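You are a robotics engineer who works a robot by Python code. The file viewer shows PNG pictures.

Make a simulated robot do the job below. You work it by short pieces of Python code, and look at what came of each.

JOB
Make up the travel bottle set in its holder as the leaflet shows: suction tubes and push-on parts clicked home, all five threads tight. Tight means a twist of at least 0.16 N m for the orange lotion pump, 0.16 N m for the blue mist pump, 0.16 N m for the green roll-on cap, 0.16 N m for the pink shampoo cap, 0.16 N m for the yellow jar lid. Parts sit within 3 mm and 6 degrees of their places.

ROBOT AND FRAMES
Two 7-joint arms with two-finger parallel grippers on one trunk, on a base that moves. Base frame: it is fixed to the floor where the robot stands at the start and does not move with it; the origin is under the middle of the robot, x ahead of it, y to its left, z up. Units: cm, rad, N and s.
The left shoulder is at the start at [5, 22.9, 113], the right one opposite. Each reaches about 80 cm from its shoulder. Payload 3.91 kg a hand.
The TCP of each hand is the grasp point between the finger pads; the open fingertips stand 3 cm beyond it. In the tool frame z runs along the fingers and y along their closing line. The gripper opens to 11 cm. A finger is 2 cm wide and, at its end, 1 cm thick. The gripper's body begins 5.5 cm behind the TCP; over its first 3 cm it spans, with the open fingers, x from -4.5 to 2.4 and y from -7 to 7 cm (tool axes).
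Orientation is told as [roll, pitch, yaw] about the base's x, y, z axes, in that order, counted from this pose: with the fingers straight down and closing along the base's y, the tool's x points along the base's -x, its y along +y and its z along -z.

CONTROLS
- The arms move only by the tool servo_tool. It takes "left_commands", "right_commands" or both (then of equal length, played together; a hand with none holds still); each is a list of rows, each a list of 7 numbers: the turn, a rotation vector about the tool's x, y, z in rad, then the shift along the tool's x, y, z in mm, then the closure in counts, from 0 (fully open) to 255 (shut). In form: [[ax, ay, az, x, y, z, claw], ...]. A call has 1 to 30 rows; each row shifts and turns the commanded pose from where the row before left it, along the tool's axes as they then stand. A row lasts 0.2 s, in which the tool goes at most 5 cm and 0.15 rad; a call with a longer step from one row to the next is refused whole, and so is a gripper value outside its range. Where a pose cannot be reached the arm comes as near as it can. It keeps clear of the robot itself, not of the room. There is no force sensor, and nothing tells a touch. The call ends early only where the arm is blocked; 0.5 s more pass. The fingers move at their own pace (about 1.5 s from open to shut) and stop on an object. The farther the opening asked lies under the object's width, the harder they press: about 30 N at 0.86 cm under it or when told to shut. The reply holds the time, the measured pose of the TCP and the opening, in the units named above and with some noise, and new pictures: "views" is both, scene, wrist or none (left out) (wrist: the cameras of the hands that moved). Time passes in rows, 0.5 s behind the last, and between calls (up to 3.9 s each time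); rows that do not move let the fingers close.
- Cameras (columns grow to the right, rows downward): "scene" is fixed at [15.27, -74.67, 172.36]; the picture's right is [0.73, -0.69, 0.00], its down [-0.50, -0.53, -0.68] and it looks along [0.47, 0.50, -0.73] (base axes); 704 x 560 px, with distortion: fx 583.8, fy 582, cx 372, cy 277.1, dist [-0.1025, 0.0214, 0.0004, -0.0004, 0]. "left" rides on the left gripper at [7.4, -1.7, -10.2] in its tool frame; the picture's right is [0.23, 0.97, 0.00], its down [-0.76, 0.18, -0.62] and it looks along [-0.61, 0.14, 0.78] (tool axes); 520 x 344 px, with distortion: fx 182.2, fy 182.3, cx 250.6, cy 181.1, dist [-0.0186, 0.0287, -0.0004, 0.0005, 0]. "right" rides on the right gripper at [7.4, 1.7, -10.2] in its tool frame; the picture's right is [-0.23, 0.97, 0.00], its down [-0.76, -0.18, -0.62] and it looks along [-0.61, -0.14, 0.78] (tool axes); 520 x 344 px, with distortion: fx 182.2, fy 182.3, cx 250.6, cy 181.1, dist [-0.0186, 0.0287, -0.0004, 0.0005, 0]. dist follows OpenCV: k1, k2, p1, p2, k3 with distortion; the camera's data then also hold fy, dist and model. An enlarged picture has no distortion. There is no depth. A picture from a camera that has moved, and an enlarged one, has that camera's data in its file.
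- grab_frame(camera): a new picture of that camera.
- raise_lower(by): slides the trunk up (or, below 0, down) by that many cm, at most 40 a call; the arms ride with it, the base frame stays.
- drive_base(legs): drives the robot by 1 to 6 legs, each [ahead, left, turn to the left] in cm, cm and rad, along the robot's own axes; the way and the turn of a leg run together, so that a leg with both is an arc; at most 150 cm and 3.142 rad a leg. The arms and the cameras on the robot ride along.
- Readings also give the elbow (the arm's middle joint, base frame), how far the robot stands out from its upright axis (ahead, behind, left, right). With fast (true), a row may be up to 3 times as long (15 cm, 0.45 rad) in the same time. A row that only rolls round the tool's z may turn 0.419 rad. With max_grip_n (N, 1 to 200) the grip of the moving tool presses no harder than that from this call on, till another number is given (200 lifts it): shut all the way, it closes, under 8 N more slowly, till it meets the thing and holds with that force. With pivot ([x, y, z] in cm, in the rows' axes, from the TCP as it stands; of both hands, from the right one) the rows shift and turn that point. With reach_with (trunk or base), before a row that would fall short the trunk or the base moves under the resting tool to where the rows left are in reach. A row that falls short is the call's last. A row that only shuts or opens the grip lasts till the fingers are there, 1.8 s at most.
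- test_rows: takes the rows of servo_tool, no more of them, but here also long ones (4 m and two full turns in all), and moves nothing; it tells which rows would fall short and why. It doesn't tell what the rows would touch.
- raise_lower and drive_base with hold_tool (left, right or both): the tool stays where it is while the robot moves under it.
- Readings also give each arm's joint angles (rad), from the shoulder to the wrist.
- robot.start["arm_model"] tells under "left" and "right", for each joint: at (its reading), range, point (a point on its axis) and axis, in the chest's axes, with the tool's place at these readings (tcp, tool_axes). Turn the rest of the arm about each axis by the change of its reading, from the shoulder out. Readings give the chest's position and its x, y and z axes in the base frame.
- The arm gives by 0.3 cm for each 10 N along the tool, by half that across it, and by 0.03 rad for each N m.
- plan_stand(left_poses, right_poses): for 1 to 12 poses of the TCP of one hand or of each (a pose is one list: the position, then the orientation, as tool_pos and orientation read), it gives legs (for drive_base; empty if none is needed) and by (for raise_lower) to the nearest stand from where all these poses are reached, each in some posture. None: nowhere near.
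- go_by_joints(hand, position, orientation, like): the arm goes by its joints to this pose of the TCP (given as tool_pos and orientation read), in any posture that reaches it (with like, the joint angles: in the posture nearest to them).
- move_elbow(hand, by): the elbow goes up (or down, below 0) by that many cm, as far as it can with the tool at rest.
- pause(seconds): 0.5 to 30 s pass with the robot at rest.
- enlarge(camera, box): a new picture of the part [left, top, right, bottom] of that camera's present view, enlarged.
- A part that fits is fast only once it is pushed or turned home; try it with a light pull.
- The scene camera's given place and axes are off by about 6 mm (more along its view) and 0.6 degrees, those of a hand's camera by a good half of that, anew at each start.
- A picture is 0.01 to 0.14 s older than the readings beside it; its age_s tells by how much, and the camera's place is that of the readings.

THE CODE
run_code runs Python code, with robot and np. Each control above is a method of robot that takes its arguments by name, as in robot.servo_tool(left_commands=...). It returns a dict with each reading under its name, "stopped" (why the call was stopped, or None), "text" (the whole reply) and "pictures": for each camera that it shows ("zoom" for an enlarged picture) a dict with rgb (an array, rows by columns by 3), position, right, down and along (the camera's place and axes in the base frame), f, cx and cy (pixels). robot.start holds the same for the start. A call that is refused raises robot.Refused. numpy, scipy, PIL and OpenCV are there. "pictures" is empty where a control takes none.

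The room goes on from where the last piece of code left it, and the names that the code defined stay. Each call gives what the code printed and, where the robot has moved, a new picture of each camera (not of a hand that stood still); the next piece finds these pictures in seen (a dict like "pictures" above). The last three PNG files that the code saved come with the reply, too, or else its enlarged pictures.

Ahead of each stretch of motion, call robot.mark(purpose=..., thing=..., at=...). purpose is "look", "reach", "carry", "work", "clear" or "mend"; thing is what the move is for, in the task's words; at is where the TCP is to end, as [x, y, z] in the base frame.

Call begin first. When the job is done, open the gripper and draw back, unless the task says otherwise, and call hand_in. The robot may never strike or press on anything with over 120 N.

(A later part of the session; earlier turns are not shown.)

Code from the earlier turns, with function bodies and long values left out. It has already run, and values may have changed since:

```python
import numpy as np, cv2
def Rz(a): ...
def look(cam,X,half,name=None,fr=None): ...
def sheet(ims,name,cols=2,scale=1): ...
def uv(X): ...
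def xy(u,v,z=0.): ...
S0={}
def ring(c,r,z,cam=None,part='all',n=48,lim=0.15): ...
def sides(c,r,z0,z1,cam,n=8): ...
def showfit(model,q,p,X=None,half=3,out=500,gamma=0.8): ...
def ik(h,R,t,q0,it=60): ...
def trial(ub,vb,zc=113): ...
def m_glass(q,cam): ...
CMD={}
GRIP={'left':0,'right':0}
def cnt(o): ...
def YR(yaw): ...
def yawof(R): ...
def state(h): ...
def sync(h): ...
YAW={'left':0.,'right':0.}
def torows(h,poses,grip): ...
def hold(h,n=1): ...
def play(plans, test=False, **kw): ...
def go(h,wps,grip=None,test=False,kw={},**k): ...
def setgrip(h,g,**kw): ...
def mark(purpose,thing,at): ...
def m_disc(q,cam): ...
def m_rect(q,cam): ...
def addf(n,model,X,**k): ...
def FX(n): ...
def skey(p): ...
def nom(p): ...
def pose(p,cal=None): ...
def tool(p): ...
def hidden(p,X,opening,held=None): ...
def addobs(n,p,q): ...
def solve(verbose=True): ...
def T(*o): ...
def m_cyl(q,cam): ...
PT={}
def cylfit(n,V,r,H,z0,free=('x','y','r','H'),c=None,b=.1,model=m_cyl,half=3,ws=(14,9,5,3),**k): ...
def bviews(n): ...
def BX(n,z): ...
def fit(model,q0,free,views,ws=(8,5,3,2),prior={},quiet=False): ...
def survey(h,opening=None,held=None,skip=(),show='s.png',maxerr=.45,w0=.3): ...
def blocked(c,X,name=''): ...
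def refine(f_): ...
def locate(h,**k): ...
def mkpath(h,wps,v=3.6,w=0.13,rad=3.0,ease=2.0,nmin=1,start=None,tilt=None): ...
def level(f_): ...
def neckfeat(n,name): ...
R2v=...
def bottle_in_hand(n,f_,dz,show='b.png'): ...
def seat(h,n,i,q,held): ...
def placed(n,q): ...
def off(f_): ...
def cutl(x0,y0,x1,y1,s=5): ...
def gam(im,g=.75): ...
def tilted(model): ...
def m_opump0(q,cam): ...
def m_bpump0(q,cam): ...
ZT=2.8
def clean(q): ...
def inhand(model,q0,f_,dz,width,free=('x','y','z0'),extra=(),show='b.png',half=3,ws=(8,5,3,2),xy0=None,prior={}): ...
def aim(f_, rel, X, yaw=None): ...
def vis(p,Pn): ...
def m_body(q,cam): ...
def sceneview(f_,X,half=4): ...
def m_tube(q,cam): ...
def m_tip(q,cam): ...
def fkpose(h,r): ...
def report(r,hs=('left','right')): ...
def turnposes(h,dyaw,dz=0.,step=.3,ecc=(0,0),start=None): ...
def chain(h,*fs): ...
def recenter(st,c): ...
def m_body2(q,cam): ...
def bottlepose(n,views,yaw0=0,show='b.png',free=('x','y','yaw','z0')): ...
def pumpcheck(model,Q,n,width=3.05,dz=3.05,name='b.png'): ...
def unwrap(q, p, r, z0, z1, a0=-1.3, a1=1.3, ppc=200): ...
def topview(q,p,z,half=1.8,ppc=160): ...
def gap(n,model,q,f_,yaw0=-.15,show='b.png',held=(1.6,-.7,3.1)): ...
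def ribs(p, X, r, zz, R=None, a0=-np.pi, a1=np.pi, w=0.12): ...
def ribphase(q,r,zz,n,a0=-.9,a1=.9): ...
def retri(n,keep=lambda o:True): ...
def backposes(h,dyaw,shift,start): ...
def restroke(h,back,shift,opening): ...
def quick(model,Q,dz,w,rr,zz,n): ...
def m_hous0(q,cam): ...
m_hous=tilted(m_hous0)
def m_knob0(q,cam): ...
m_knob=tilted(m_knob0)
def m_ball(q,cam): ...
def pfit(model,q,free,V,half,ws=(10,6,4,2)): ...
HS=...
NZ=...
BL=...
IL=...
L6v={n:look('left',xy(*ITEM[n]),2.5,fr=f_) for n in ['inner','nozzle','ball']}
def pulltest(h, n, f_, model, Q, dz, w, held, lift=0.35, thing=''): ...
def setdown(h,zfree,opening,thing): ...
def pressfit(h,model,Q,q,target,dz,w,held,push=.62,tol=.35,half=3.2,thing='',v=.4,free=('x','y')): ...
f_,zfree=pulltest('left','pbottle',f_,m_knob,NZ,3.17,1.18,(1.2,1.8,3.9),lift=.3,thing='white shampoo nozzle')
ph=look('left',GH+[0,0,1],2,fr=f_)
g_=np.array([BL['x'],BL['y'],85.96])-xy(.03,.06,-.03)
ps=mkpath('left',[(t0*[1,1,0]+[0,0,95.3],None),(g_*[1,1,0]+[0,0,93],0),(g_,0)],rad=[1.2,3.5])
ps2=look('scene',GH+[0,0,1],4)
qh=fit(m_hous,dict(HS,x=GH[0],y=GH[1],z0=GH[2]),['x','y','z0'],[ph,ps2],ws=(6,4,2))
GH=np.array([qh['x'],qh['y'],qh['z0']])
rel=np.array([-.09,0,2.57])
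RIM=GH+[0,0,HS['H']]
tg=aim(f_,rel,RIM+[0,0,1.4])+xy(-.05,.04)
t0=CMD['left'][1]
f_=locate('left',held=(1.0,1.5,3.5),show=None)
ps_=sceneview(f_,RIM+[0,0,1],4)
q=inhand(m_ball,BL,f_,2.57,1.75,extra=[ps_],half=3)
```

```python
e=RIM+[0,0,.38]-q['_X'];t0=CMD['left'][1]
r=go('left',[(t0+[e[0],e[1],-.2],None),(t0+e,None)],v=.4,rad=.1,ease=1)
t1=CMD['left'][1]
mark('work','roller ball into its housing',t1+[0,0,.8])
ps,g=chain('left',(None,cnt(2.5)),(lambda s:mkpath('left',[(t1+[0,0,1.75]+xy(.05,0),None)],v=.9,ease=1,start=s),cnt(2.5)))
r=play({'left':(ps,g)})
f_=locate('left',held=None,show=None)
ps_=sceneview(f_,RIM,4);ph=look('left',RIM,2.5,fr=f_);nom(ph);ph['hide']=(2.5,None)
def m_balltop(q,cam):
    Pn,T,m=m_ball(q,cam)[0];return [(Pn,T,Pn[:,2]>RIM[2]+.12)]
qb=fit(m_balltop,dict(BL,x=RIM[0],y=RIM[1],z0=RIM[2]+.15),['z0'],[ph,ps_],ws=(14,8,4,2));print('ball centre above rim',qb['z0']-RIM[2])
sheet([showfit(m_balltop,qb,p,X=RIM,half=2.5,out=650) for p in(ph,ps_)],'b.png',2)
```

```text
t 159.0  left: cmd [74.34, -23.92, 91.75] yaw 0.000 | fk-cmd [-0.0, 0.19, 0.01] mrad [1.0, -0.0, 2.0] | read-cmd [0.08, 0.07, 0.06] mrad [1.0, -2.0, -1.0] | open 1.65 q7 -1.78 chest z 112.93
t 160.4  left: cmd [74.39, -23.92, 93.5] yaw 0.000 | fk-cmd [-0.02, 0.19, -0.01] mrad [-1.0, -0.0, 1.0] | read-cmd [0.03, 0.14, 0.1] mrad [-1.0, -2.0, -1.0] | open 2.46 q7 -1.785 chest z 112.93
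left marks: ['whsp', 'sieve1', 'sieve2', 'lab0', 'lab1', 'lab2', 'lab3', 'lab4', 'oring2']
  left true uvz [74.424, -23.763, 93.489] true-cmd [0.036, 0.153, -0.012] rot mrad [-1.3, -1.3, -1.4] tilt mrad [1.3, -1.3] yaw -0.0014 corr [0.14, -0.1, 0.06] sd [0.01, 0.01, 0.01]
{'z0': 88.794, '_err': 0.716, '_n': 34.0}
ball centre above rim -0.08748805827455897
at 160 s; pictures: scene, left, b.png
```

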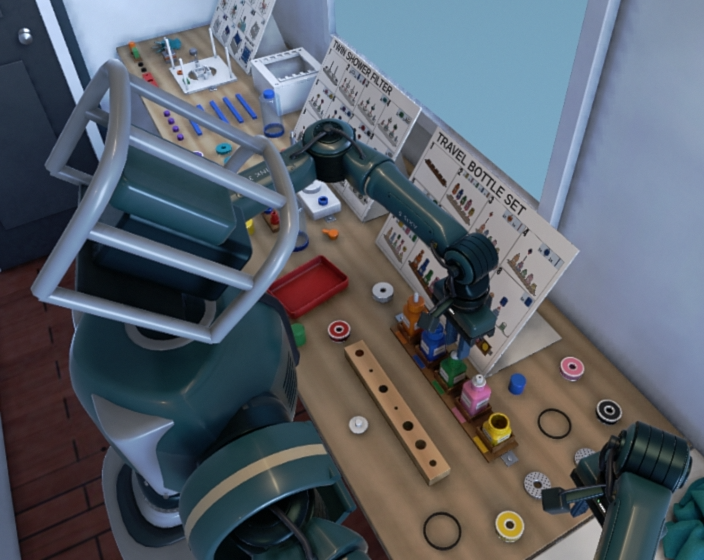

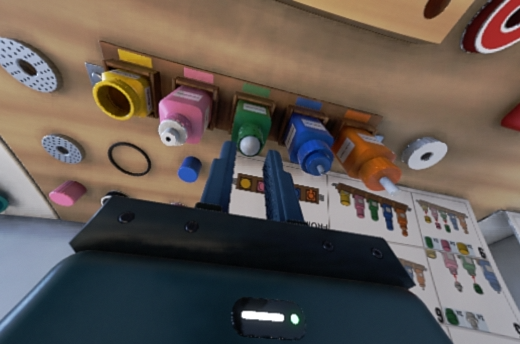

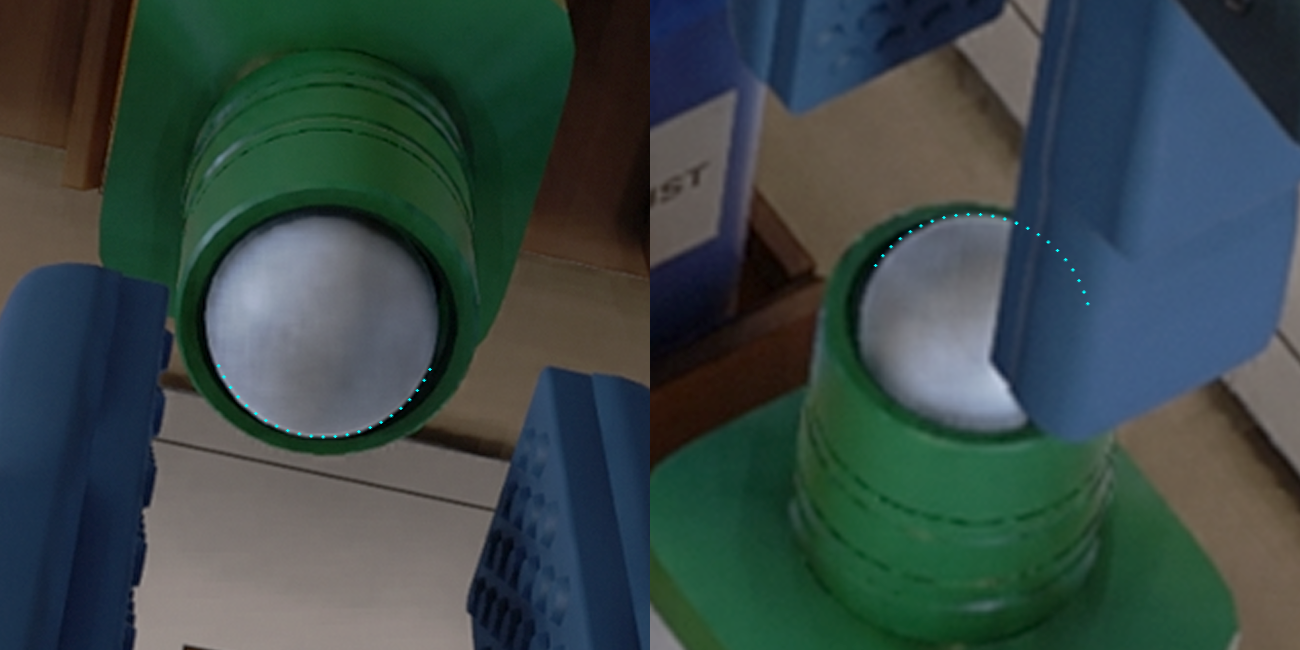

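```python
t0=CMD['left'][1];dz=tool(f_)[1][2]-ZT-(qb['z0']+.9)
ps,g=chain('left',(None,255),(lambda s:mkpath('left',[(t0+xy(0,-.04,-dz-.6),None)],v=.4,ease=1,start=s),255))
r=play({'left':(ps,g)})
f_=locate('left',show=None);print('tip above rim',tool(f_)[1][2]-ZT-RIM[2])
sheet([gam(look('left',RIM+[0,0,1],2.5,fr=f_)['rgb']),gam(sceneview(f_,RIM)['rgb'])],'b.png',2)
```

```text
t 162.7  left: cmd [74.39, -23.96, 91.91] yaw 0.000 | fk-cmd [0.11, 0.06, 0.5] mrad [-3.0, -5.0, 2.0] | read-cmd [-0.02, 0.03, 0.73] mrad [-5.0, -5.0, -0.0] | open 0.03 q7 -1.785 chest z 112.75
left marks: ['whsp', 'sieve1', 'sieve2', 'lab0', 'lab1', 'lab2', 'lab3', 'lab4']
  left true uvz [74.439, -23.883, 92.484] true-cmd [0.051, 0.073, 0.578] rot mrad [-3.6, -6.7, -0.4] tilt mrad [6.7, -3.6] yaw -0.0004 corr [0.02, -0.14, 0.02] sd [0.01, 0.01, 0.01]
tip above rim 0.8027293870714232
at 163 s; pictures: scene, left, b.png
```

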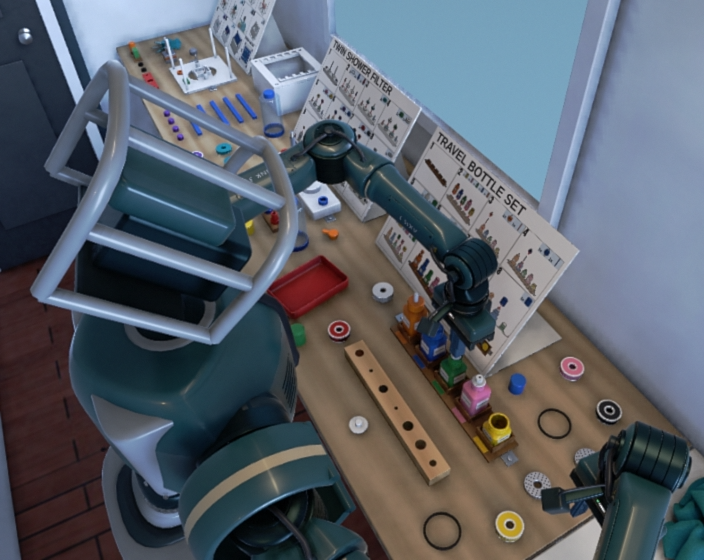

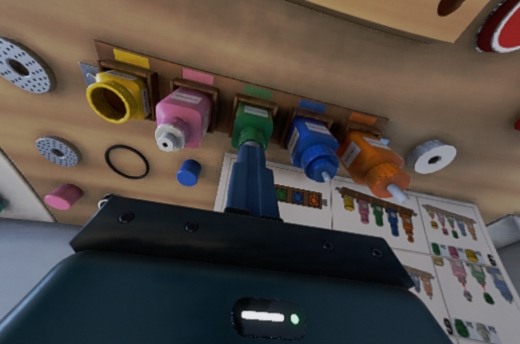

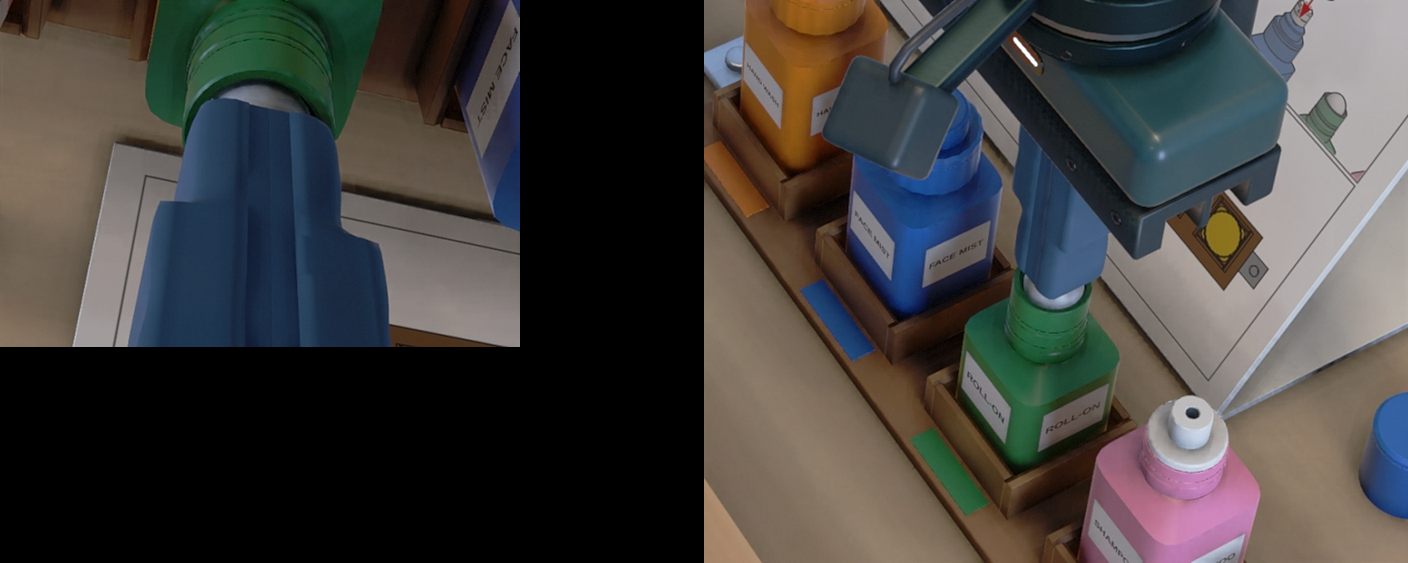

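```python
def m_mouth(q,cam):
    c=(q['x'],q['y']);z=q['z0']
    return [ring(c,q['ro']-.02,z-.03,cam,'far',lim=.2,n=70),sides(c,q['ro'],z-.55,z-.2,cam,n=5),ring(c,q['ri'],z-.02,cam,'near',lim=.3,n=70),ring(c,q['ri']-.08,z-.12,cam,'far',lim=.3,n=70)]
c=xy(74.47,-37.04,85.85);ph=look('left',c,2.8,fr=f_);nom(ph);ps2=look('scene',c,4);nom(ps2)
YM=fit(m_mouth,dict(x=c[0],y=c[1],z0=85.87,ro=1.73,ri=1.45),['x','y','z0','ro','ri'],[ph,ps2],ws=(6,4,2));YJ=np.array([YM['x'],YM['y'],YM['z0']]);print(uv(YJ))
sheet([showfit(m_mouth,YM,p,half=2.6,out=600) for p in(ph,ps2)],'c.png',2)
IL=clean(fit(m_knob,IL,['x','y','z0','H','Hs'],[S0['inner'],R2v['inner'],L6v['inner']],ws=(6,4,2)));print(uv([IL['x'],IL['y'],IL['z0']]))
t0=CMD['left'][1]
g_=np.array([IL['x'],IL['y'],IL['z0']+IL['H']+.2+ZT])-xy(.03,.08,0)
mark('reach','white inner lid of the jar',g_)
ps=mkpath('left',[(t0*[1,1,0]+[0,0,95.3],None),(g_*[1,1,0]+[0,0,92],.8),(g_,.8)],rad=[1.2,3.5])
play({'left':(ps,cnt(2.8))},test=True)
r=play({'left':(ps+[ps[-1]]*2,[255]*3+[cnt(2.5)]*(len(ps)-2)+[255])},max_grip_n=200)
f_=locate('left',held=(1.7,1.5,3.4),show='a.png')
q=inhand(m_knob,IL,f_,tool(f_)[1][2]-IL['z0'],1.18,free=('x','y'),half=2.5)
```

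```text
{'x': 63.031, 'y': -54.261, 'z0': 85.889, 'ro': 1.684, 'ri': 1.466, '_err': 0.374, '_n': 196.0}
[ 74.49 -36.99  85.89]
{'x': 47.678, 'y': -36.307, 'z0': 80.615, 'H': 0.216, 'Hs': 1.1, '_err': 0.277, '_n': 371.0}
[ 55.17 -23.39  80.62]
11 rows: every row is in reach
t 166.1  left: cmd [55.14, -23.47, 83.83] yaw 0.800 | fk-cmd [-0.02, 0.22, -0.14] mrad [4.0, -4.0, -0.0] | read-cmd [0.07, 0.26, -0.0] mrad [3.0, -4.0, -1.0] | open 1.07 q7 -0.274 chest z 112.97
left marks: []
  left true uvz [55.196, -23.192, 83.689] true-cmd [0.052, 0.281, -0.143] rot mrad [2.9, -5.1, -2.0] tilt mrad [5.1, 2.9] yaw 0.7980 corr [0.0, 0.0, 0.0] sd [0.09, 0.09, 0.09]
{'x': 47.717, 'y': -36.117, '_err': 0.176, '_n': 30.0}
  part uvz [55.165, -23.199, 80.615] in tool [0.044, 0.023, 3.074]
at 166 s; pictures: scene, left, c.png, b.png
```

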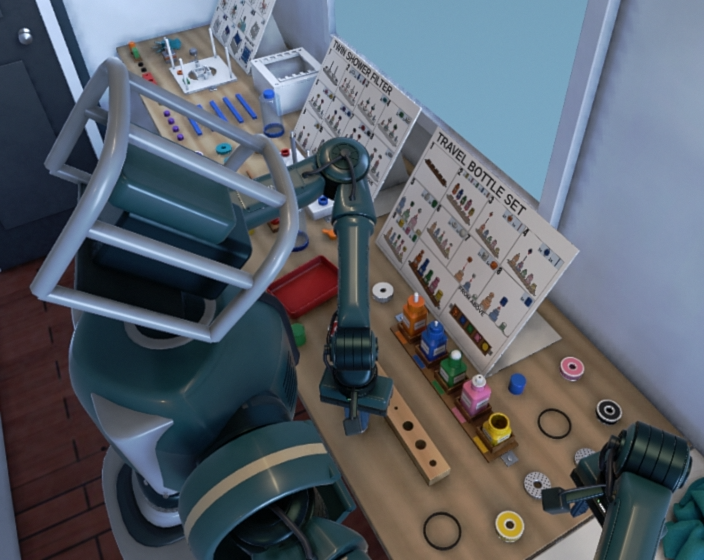

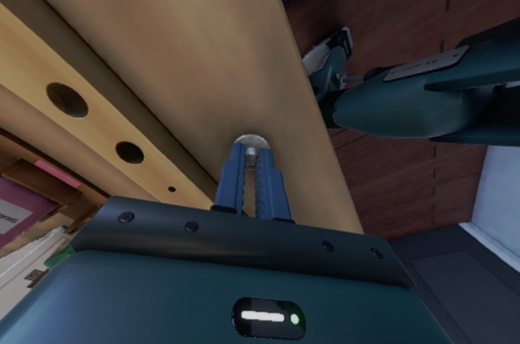

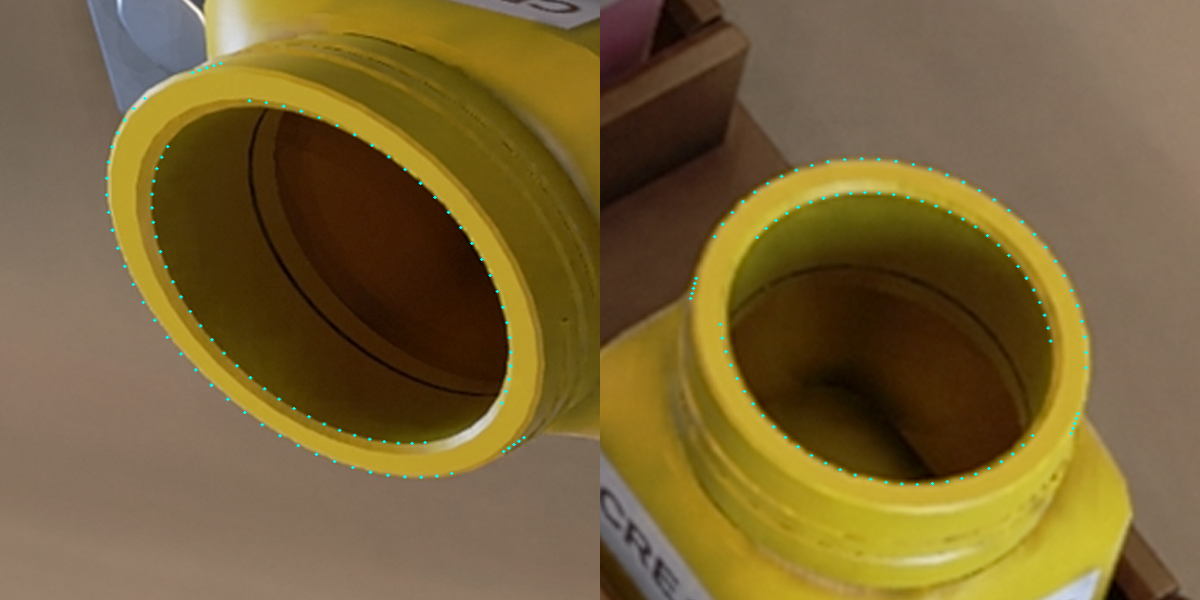

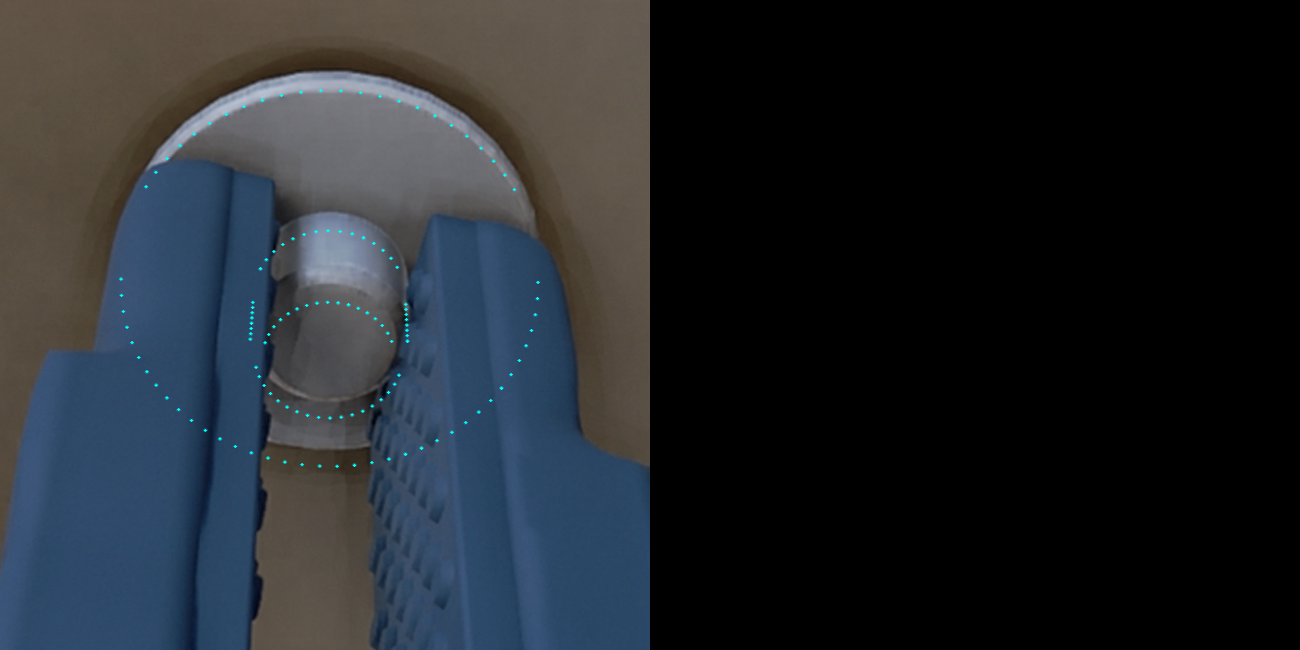

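```python
R,t=tool(f_)
q=inhand(m_knob,IL,f_,3.1,1.18,free=('x','y','z0'),half=2.5,xy0=t+R@[.22,0,3.1],ws=(5,3,2),show='c.png',prior={'z0':.05})
rel=q['_rel']*[1,0,1]
tg=YJ+[0,0,1.2]-YR(0)@rel-xy(.02,.03,0);t0=CMD['left'][1]
mark('carry','white inner lid of the jar',tg-[0,0,1.2])
r=go('left',[(np.r_[t0[:2],89.5],None),(xy(68,-37,92),0),(tg+[0,0,1.8],0),(tg,0)],rad=[3,5,1.4],v=3)
f_=locate('left',held=(1.7,1.5,3.9),show=None)
ps_=sceneview(f_,YJ+[0,0,1],4);R,t=tool(f_)
q=inhand(m_knob,IL,f_,3.1,1.18,extra=[ps_],half=3.2,xy0=t+R@rel,ws=(5,3,2));print('mouth',uv(YJ))
```

```text
{'x': 47.612, 'y': -36.207, 'z0': 80.589, '_err': 0.195, '_n': 50.0}
  part uvz [55.085, -23.313, 80.589] in tool [0.181, -0.0, 3.099]
t 169.1  left: cmd [74.65, -37.02, 90.19] yaw 0.000 | fk-cmd [-0.03, 0.04, -0.08] mrad [-0.0, -4.0, 2.0] | read-cmd [0.01, 0.11, 0.19] mrad [-1.0, -5.0, 1.0] | open 1.07 q7 -1.834 chest z 112.97
left marks: ['sieve1', 'sieve2', 'lab0', 'lab1', 'lab2', 'lab3', 'lab4']
  left true uvz [74.78, -36.942, 90.229] true-cmd [0.13, 0.083, 0.041] rot mrad [-1.1, -4.8, 0.1] tilt mrad [4.8, -1.1] yaw 0.0001 corr [0.08, -0.1, 0.12] sd [0.01, 0.01, 0.01]
{'x': 63.203, 'y': -54.247, 'z0': 87.049, '_err': 0.183, '_n': 94.0}
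  part uvz [74.652, -36.938, 87.049] in tool [0.144, 0.007, 3.18]
mouth [ 74.49 -36.99  85.89]
at 169 s; pictures: scene, left, c.png, b.png
```

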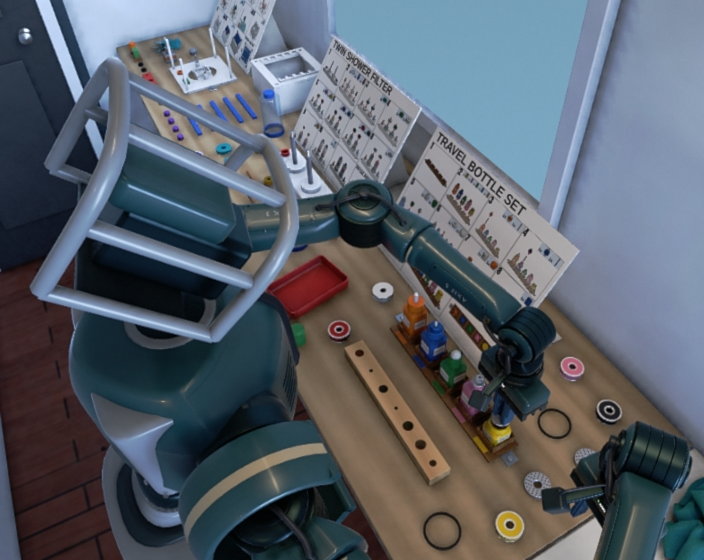

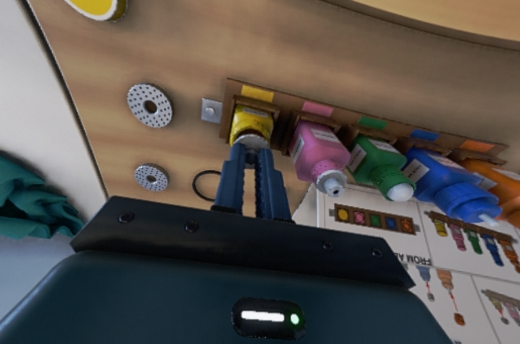

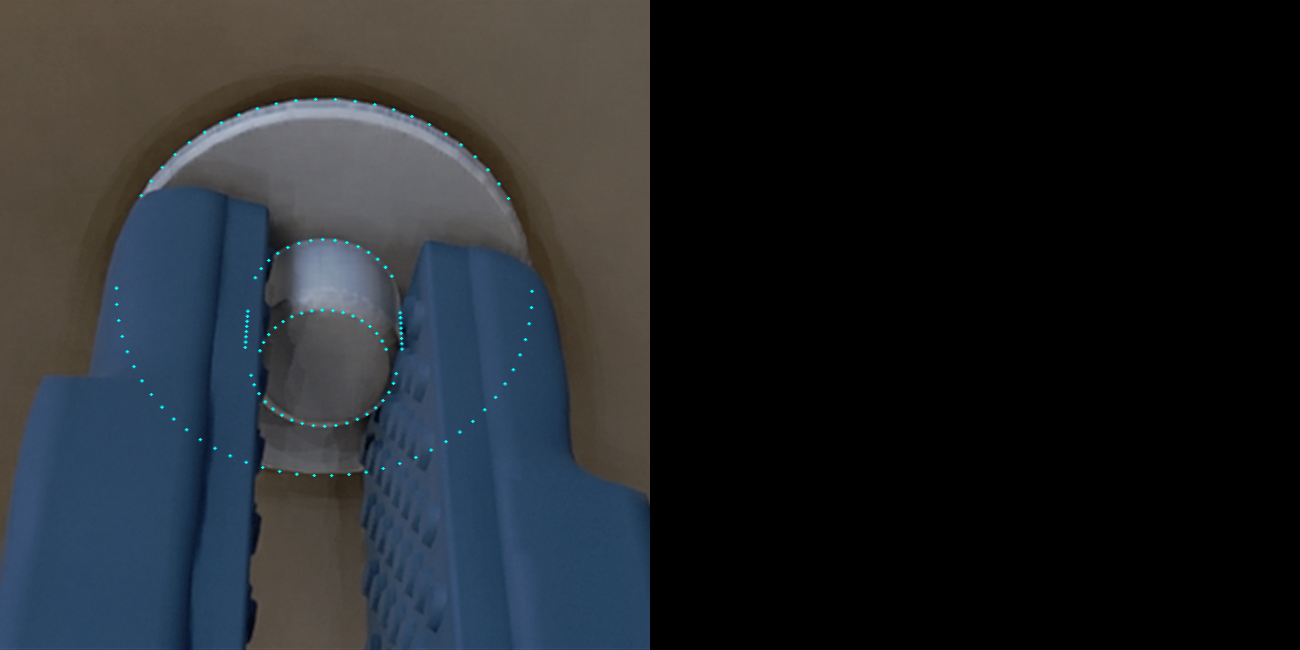

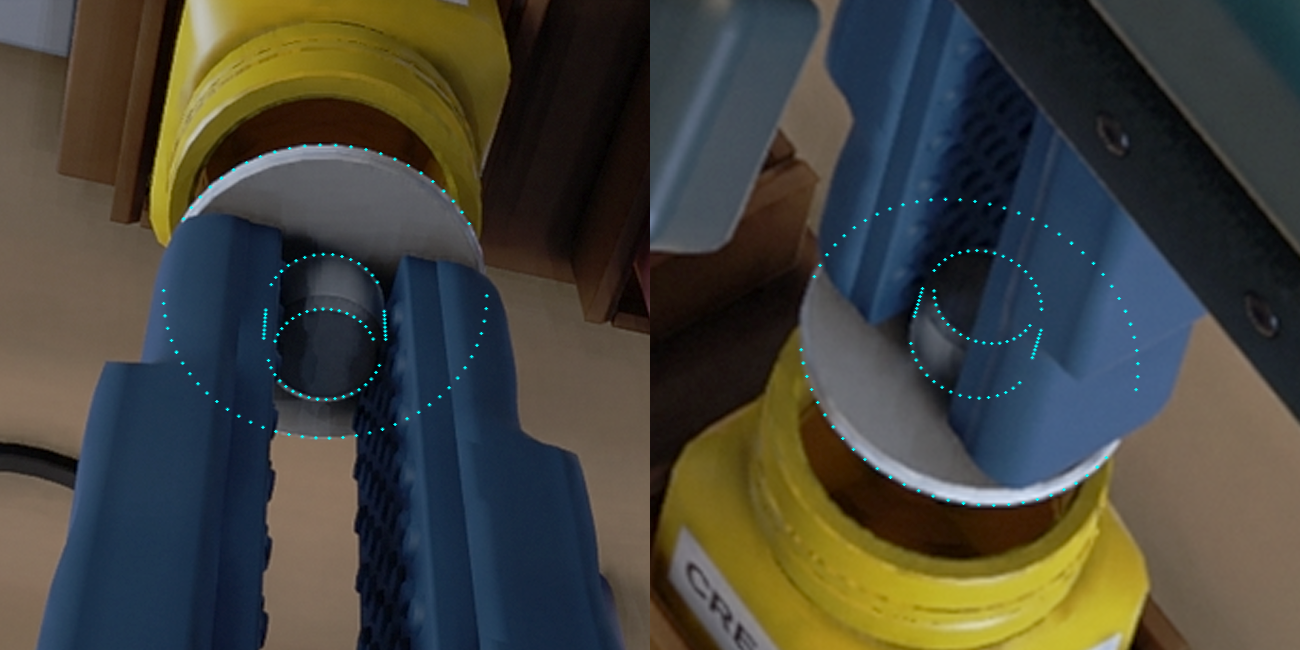

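```python
_inhand=inhand
def inhand(model,q0,f_,dz,width,**k):
    if np.ndim(dz):
        R,t=tool(f_);k.setdefault('ws',(5,3,2));return _inhand(model,q0,f_,dz[2],width,xy0=t+R@dz,**k)
    return _inhand(model,q0,f_,dz,width,**k)
rel=q['_rel']
ph=look('left',YJ-[0,0,1.5],3.5,fr=f_);ph['hide']=(1.18,(1.7,1.5,3.9));nom(ph)
k=bottlepose('yjar',[ph,sceneview(f_,YJ-[0,0,1],4)],0,show='c.png')
YJ[:2]=(YJ[:2]+[k['x'],k['y']])/2;print(uv(YJ))
f_,q=pressfit('left',m_knob,IL,q,YJ,rel,1.18,(1.7,1.5,3.9),thing='white inner lid into the jar')
```

```text
yjar uvz [74.47, -37.02, 80.69] yaw deg -0.5 tilt 0 0 err 0.32
[ 74.48 -37.01  85.89]
t 170.3  left: cmd [74.48, -37.09, 89.03] yaw 0.000 | fk-cmd [-0.11, 0.06, -0.08] mrad [-0.0, -6.0, 2.0] | read-cmd [-0.12, 0.15, -0.04] mrad [-2.0, -3.0, 1.0] | open 1.07 q7 -1.826 chest z 112.97
left marks: ['sieve1', 'lab0', 'lab1', 'lab2', 'lab3', 'lab4']
  left true uvz [74.483, -37.045, 89.012] true-cmd [0.005, 0.047, -0.015] rot mrad [-1.6, -3.9, 0.7] tilt mrad [3.9, -1.6] yaw 0.0007 corr [0.04, 0.03, 0.04] sd [0.01, 0.01, 0.01]
{'x': 62.884, 'y': -54.275, '_err': 0.243, '_n': 49.0}
  part uvz [74.35, -37.044, 85.832] in tool [0.145, 0.007, 3.18]
  short of home -0.057
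t 171.2  left: cmd [74.48, -37.09, 88.41] yaw 0.000 | fk-cmd [-0.16, 0.02, 0.45] mrad [-4.0, -4.0, 3.0] | read-cmd [-0.1, 0.17, 0.54] mrad [-1.0, -4.0, 3.0] | open 1.07 q7 -1.827 chest z 112.99
left marks: ['sieve1', 'lab0', 'lab1', 'lab2', 'lab3', 'lab4']
  left true uvz [74.483, -37.029, 88.984] true-cmd [0.005, 0.063, 0.576] rot mrad [-4.4, -5.3, 0.7] tilt mrad [5.3, -4.4] yaw 0.0007 corr [0.0, 0.01, -0.01] sd [0.01, 0.01, 0.01]
{'x': 62.892, 'y': -54.266, '_err': 0.258, '_n': 49.0}
  part uvz [74.355, -37.034, 85.804] in tool [0.144, 0.01, 3.18]
  short of home -0.085
at 171 s; pictures: scene, left, c.png, b.png
```

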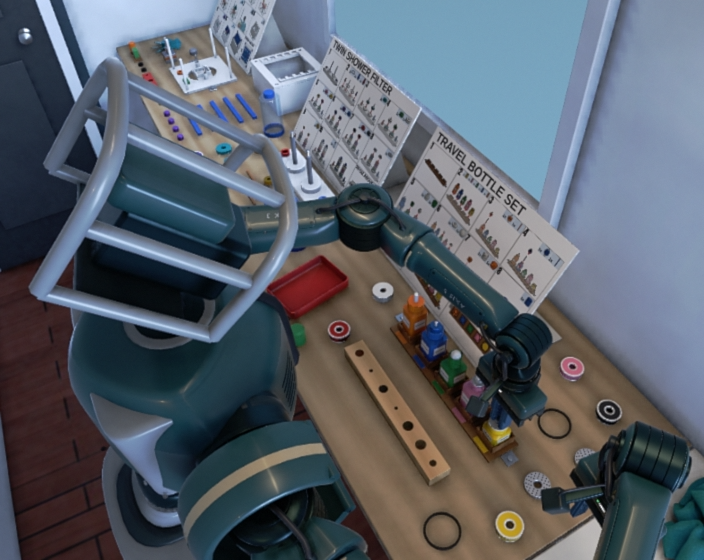

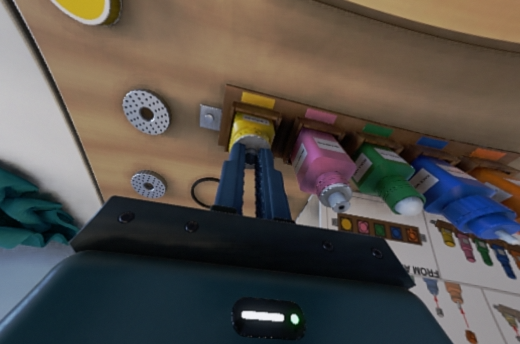

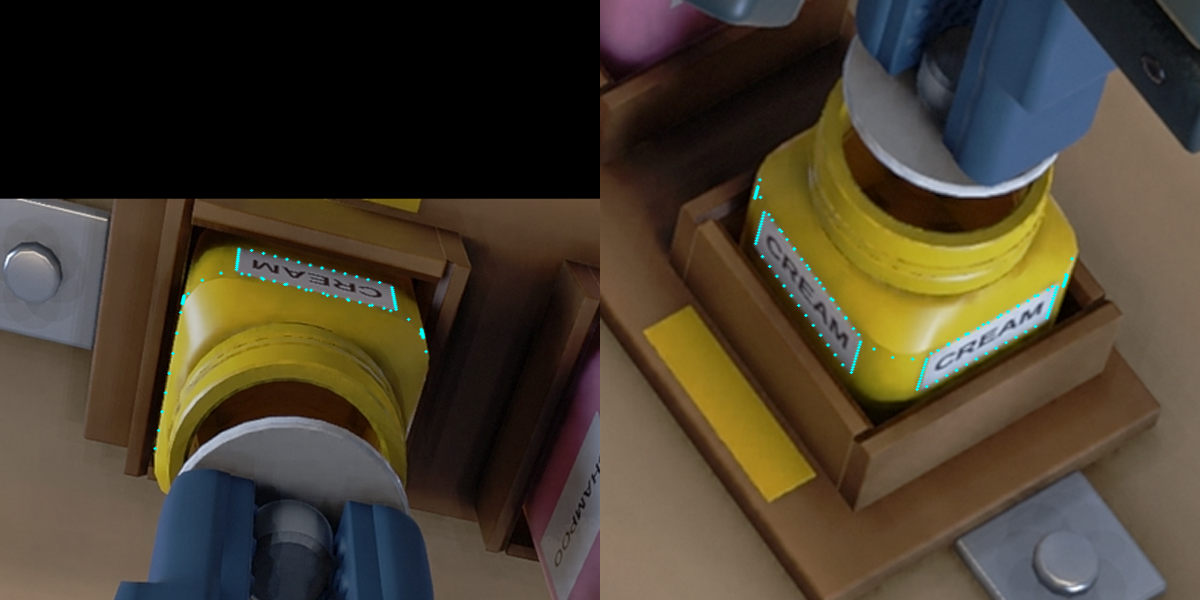

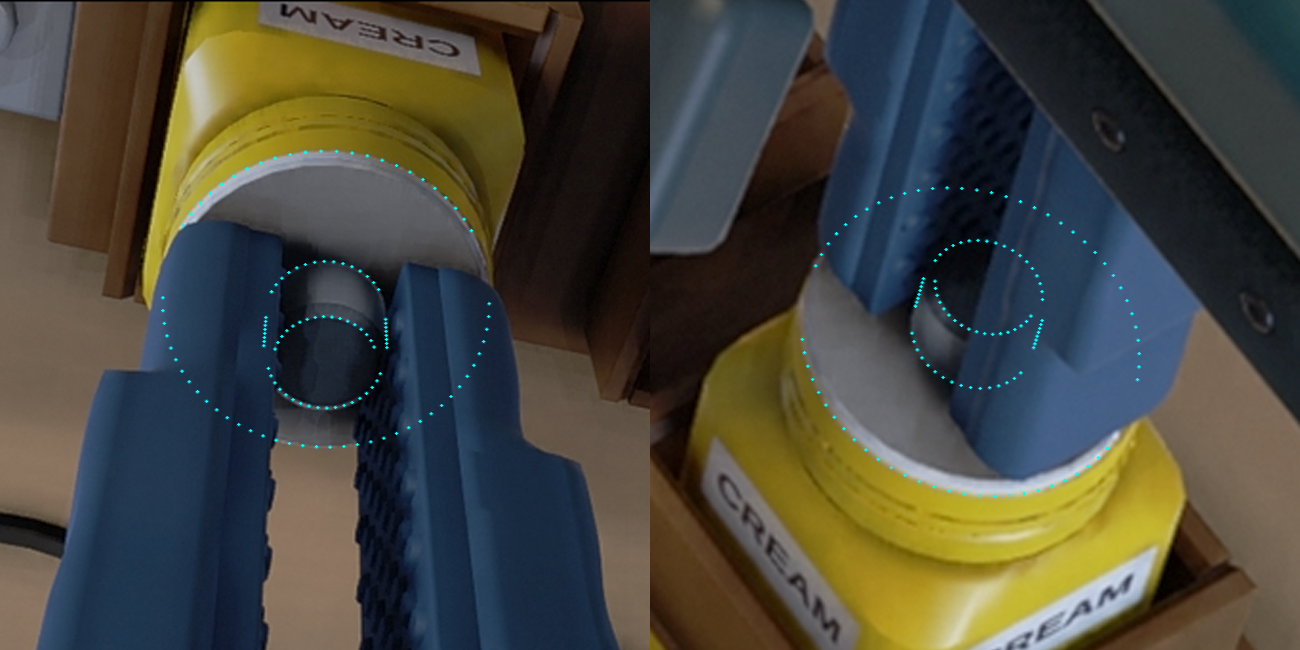

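```python
import inspect
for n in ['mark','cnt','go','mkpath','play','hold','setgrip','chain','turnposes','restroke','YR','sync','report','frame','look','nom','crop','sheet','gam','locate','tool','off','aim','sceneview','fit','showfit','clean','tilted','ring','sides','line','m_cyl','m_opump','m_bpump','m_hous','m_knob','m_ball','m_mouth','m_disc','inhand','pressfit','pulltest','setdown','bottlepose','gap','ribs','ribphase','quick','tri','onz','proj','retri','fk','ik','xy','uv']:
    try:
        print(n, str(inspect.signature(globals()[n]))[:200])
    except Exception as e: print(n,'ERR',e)
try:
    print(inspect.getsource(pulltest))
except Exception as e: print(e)
print({h:np.round(uv(CMD[h][0]),2) for h in CMD},YAW,GRIP)
for k in PT: print(k,{a:round(float(b),3) for a,b in PT[k].items() if not a.startswith('_')})
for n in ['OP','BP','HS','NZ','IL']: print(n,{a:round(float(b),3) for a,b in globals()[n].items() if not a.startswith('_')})
```

```text
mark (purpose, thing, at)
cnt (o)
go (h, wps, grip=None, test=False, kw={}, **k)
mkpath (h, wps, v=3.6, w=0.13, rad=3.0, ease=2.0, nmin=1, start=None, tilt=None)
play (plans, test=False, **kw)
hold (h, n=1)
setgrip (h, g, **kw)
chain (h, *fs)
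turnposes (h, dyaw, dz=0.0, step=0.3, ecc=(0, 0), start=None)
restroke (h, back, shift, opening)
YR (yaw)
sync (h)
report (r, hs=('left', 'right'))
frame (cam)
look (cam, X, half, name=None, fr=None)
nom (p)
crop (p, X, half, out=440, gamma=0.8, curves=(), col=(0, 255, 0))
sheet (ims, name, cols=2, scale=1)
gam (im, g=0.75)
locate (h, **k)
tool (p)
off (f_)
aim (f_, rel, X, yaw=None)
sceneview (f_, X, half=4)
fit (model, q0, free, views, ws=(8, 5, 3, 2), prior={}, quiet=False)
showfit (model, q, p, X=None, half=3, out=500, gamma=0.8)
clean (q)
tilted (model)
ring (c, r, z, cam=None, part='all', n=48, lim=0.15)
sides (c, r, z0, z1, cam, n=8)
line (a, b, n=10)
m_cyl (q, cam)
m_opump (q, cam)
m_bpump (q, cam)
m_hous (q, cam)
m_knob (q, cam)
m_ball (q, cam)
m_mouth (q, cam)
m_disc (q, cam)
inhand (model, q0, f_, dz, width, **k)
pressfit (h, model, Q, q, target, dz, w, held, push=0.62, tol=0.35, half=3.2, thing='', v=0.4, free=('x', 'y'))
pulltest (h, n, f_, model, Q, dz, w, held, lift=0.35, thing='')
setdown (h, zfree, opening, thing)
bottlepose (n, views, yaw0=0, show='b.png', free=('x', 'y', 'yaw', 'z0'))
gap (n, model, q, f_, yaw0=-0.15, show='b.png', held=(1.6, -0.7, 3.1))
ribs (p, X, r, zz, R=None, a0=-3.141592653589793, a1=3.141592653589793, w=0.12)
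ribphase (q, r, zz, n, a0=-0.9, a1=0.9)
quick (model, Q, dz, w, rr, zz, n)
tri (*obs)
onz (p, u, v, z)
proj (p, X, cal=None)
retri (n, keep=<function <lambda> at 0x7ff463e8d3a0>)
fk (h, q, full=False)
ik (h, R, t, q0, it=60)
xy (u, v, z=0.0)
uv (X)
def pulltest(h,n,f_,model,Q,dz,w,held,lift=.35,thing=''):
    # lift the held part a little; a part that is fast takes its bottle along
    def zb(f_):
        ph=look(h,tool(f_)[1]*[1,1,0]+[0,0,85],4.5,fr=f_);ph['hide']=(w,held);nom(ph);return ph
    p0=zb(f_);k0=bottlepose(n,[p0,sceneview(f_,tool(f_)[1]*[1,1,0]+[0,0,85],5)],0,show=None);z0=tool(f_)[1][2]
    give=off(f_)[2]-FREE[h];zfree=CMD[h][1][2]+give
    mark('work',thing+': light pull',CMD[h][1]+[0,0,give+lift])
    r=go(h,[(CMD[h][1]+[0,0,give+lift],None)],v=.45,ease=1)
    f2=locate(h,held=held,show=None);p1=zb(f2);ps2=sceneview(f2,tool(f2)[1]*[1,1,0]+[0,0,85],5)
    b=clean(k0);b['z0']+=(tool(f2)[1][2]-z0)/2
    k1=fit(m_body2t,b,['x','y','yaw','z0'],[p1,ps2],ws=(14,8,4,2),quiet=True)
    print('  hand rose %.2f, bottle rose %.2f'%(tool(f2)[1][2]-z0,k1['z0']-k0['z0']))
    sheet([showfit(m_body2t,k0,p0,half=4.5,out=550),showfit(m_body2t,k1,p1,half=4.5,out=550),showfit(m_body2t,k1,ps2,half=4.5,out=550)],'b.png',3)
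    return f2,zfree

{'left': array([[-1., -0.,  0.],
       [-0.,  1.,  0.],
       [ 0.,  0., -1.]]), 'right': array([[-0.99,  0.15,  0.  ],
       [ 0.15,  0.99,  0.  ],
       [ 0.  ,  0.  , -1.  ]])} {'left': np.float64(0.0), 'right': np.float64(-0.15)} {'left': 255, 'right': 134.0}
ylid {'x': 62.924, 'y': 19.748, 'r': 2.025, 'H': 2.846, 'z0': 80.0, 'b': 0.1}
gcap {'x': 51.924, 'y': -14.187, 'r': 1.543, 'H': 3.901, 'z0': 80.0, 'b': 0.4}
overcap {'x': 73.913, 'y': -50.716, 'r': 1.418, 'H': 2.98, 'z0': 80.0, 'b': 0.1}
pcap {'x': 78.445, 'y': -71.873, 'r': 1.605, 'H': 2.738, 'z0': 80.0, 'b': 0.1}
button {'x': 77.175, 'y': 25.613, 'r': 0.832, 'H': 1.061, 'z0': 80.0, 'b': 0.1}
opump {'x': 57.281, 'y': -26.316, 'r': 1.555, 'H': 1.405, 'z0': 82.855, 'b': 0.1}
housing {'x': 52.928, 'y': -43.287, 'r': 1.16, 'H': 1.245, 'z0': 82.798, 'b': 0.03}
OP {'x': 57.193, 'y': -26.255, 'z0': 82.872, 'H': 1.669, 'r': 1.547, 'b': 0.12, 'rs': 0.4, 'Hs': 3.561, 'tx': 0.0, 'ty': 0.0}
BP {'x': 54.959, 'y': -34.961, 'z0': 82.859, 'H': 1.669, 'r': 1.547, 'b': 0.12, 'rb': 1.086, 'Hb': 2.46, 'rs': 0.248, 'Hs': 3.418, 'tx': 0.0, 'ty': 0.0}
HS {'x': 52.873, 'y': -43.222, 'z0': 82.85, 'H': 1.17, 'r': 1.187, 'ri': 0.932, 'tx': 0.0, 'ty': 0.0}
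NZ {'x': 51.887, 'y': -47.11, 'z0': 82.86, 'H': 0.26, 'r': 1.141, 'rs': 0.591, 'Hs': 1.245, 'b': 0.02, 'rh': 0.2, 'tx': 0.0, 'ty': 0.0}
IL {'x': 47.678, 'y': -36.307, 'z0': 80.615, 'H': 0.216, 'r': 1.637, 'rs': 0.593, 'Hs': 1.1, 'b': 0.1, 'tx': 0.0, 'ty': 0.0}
at 171 s; pictures: none, as the robot has not moved
```

```python
f_,zfree=pulltest('left','yjar',f_,m_knob,IL,3.18,1.18,(1.7,1.5,3.9),lift=.3,thing='white inner lid of the yellow jar')
print(zfree, uv(CMD['left'][1]))
q=inhand(m_knob,IL,f_,3.18,1.18,show=None);print(uv(q['_X']))
```

```text
yjar uvz [74.4, -37.04, 80.7] yaw deg -0.6 tilt 0 0 err 0.3
t 172.1  left: cmd [74.48, -37.09, 89.25] yaw 0.000 | fk-cmd [-0.08, 0.02, 0.02] mrad [-1.0, -6.0, 2.0] | read-cmd [-0.06, 0.18, 0.04] mrad [-2.0, -5.0, 1.0] | open 1.07 q7 -1.826 chest z 112.97
left marks: ['sieve1', 'lab0', 'lab1', 'lab2', 'lab3', 'lab4']
  left true uvz [74.484, -37.045, 89.311] true-cmd [0.006, 0.047, 0.057] rot mrad [-1.3, -4.4, 0.9] tilt mrad [4.4, -1.3] yaw 0.0009 corr [0.02, -0.04, 0.12] sd [0.01, 0.01, 0.01]
  hand rose 0.33, bottle rose 0.03
88.95384207131588 [ 74.48 -37.09  89.25]
{'x': 62.869, 'y': -54.273, 'z0': 86.172, '_err': 0.205, '_n': 48.0}
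  part uvz [74.335, -37.046, 86.172] in tool [0.163, 0.003, 3.138]
[ 74.33 -37.05  86.17]
at 172 s; pictures: scene, left, b.png
```

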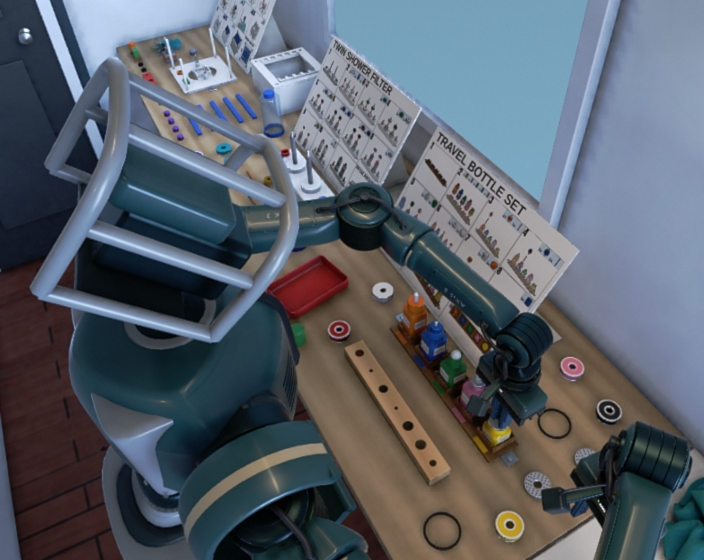

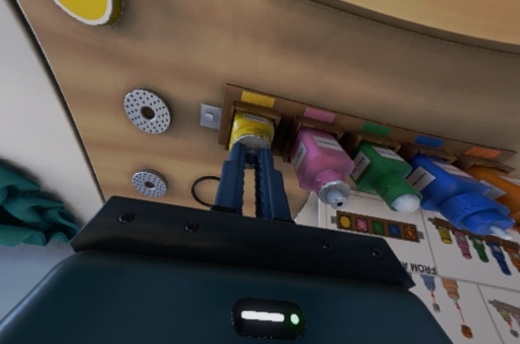

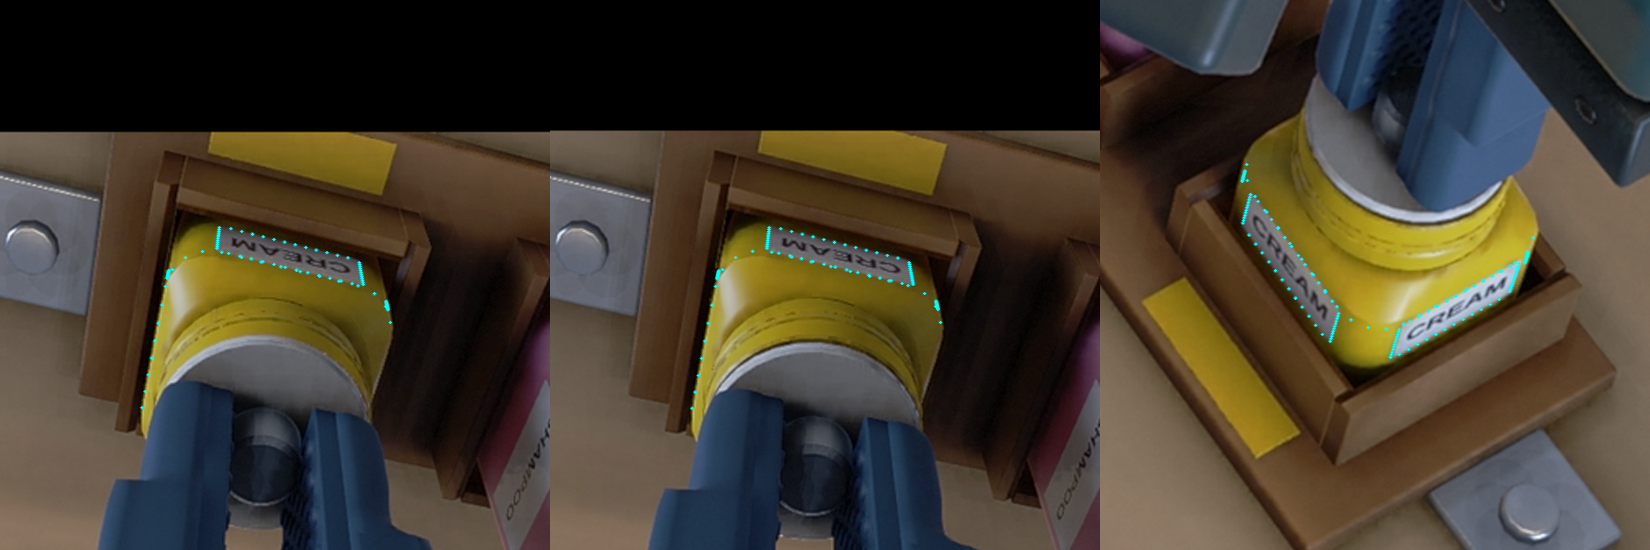

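```python
import os,glob
print(sorted(glob.glob('*.png'))[:200], os.getcwd())
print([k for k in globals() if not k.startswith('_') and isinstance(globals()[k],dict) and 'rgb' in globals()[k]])
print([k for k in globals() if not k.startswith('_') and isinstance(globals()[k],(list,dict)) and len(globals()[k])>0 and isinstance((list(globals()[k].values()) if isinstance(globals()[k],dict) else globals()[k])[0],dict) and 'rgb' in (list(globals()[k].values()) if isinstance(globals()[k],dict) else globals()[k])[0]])
```

```text
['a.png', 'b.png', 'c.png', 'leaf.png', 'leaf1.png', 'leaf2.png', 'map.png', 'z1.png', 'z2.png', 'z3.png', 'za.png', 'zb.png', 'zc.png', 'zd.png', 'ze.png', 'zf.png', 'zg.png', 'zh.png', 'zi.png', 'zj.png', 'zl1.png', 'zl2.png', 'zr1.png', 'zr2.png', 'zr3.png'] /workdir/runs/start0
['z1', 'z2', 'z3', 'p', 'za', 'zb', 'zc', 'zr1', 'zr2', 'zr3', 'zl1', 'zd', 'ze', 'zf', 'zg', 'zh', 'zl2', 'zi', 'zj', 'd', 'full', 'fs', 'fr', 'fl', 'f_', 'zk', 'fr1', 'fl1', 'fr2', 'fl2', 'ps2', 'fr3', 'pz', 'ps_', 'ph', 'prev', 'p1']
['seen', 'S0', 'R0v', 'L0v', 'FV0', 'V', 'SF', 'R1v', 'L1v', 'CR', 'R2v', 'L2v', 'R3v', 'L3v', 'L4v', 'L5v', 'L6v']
at 172 s; pictures: none, as the robot has not moved
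```

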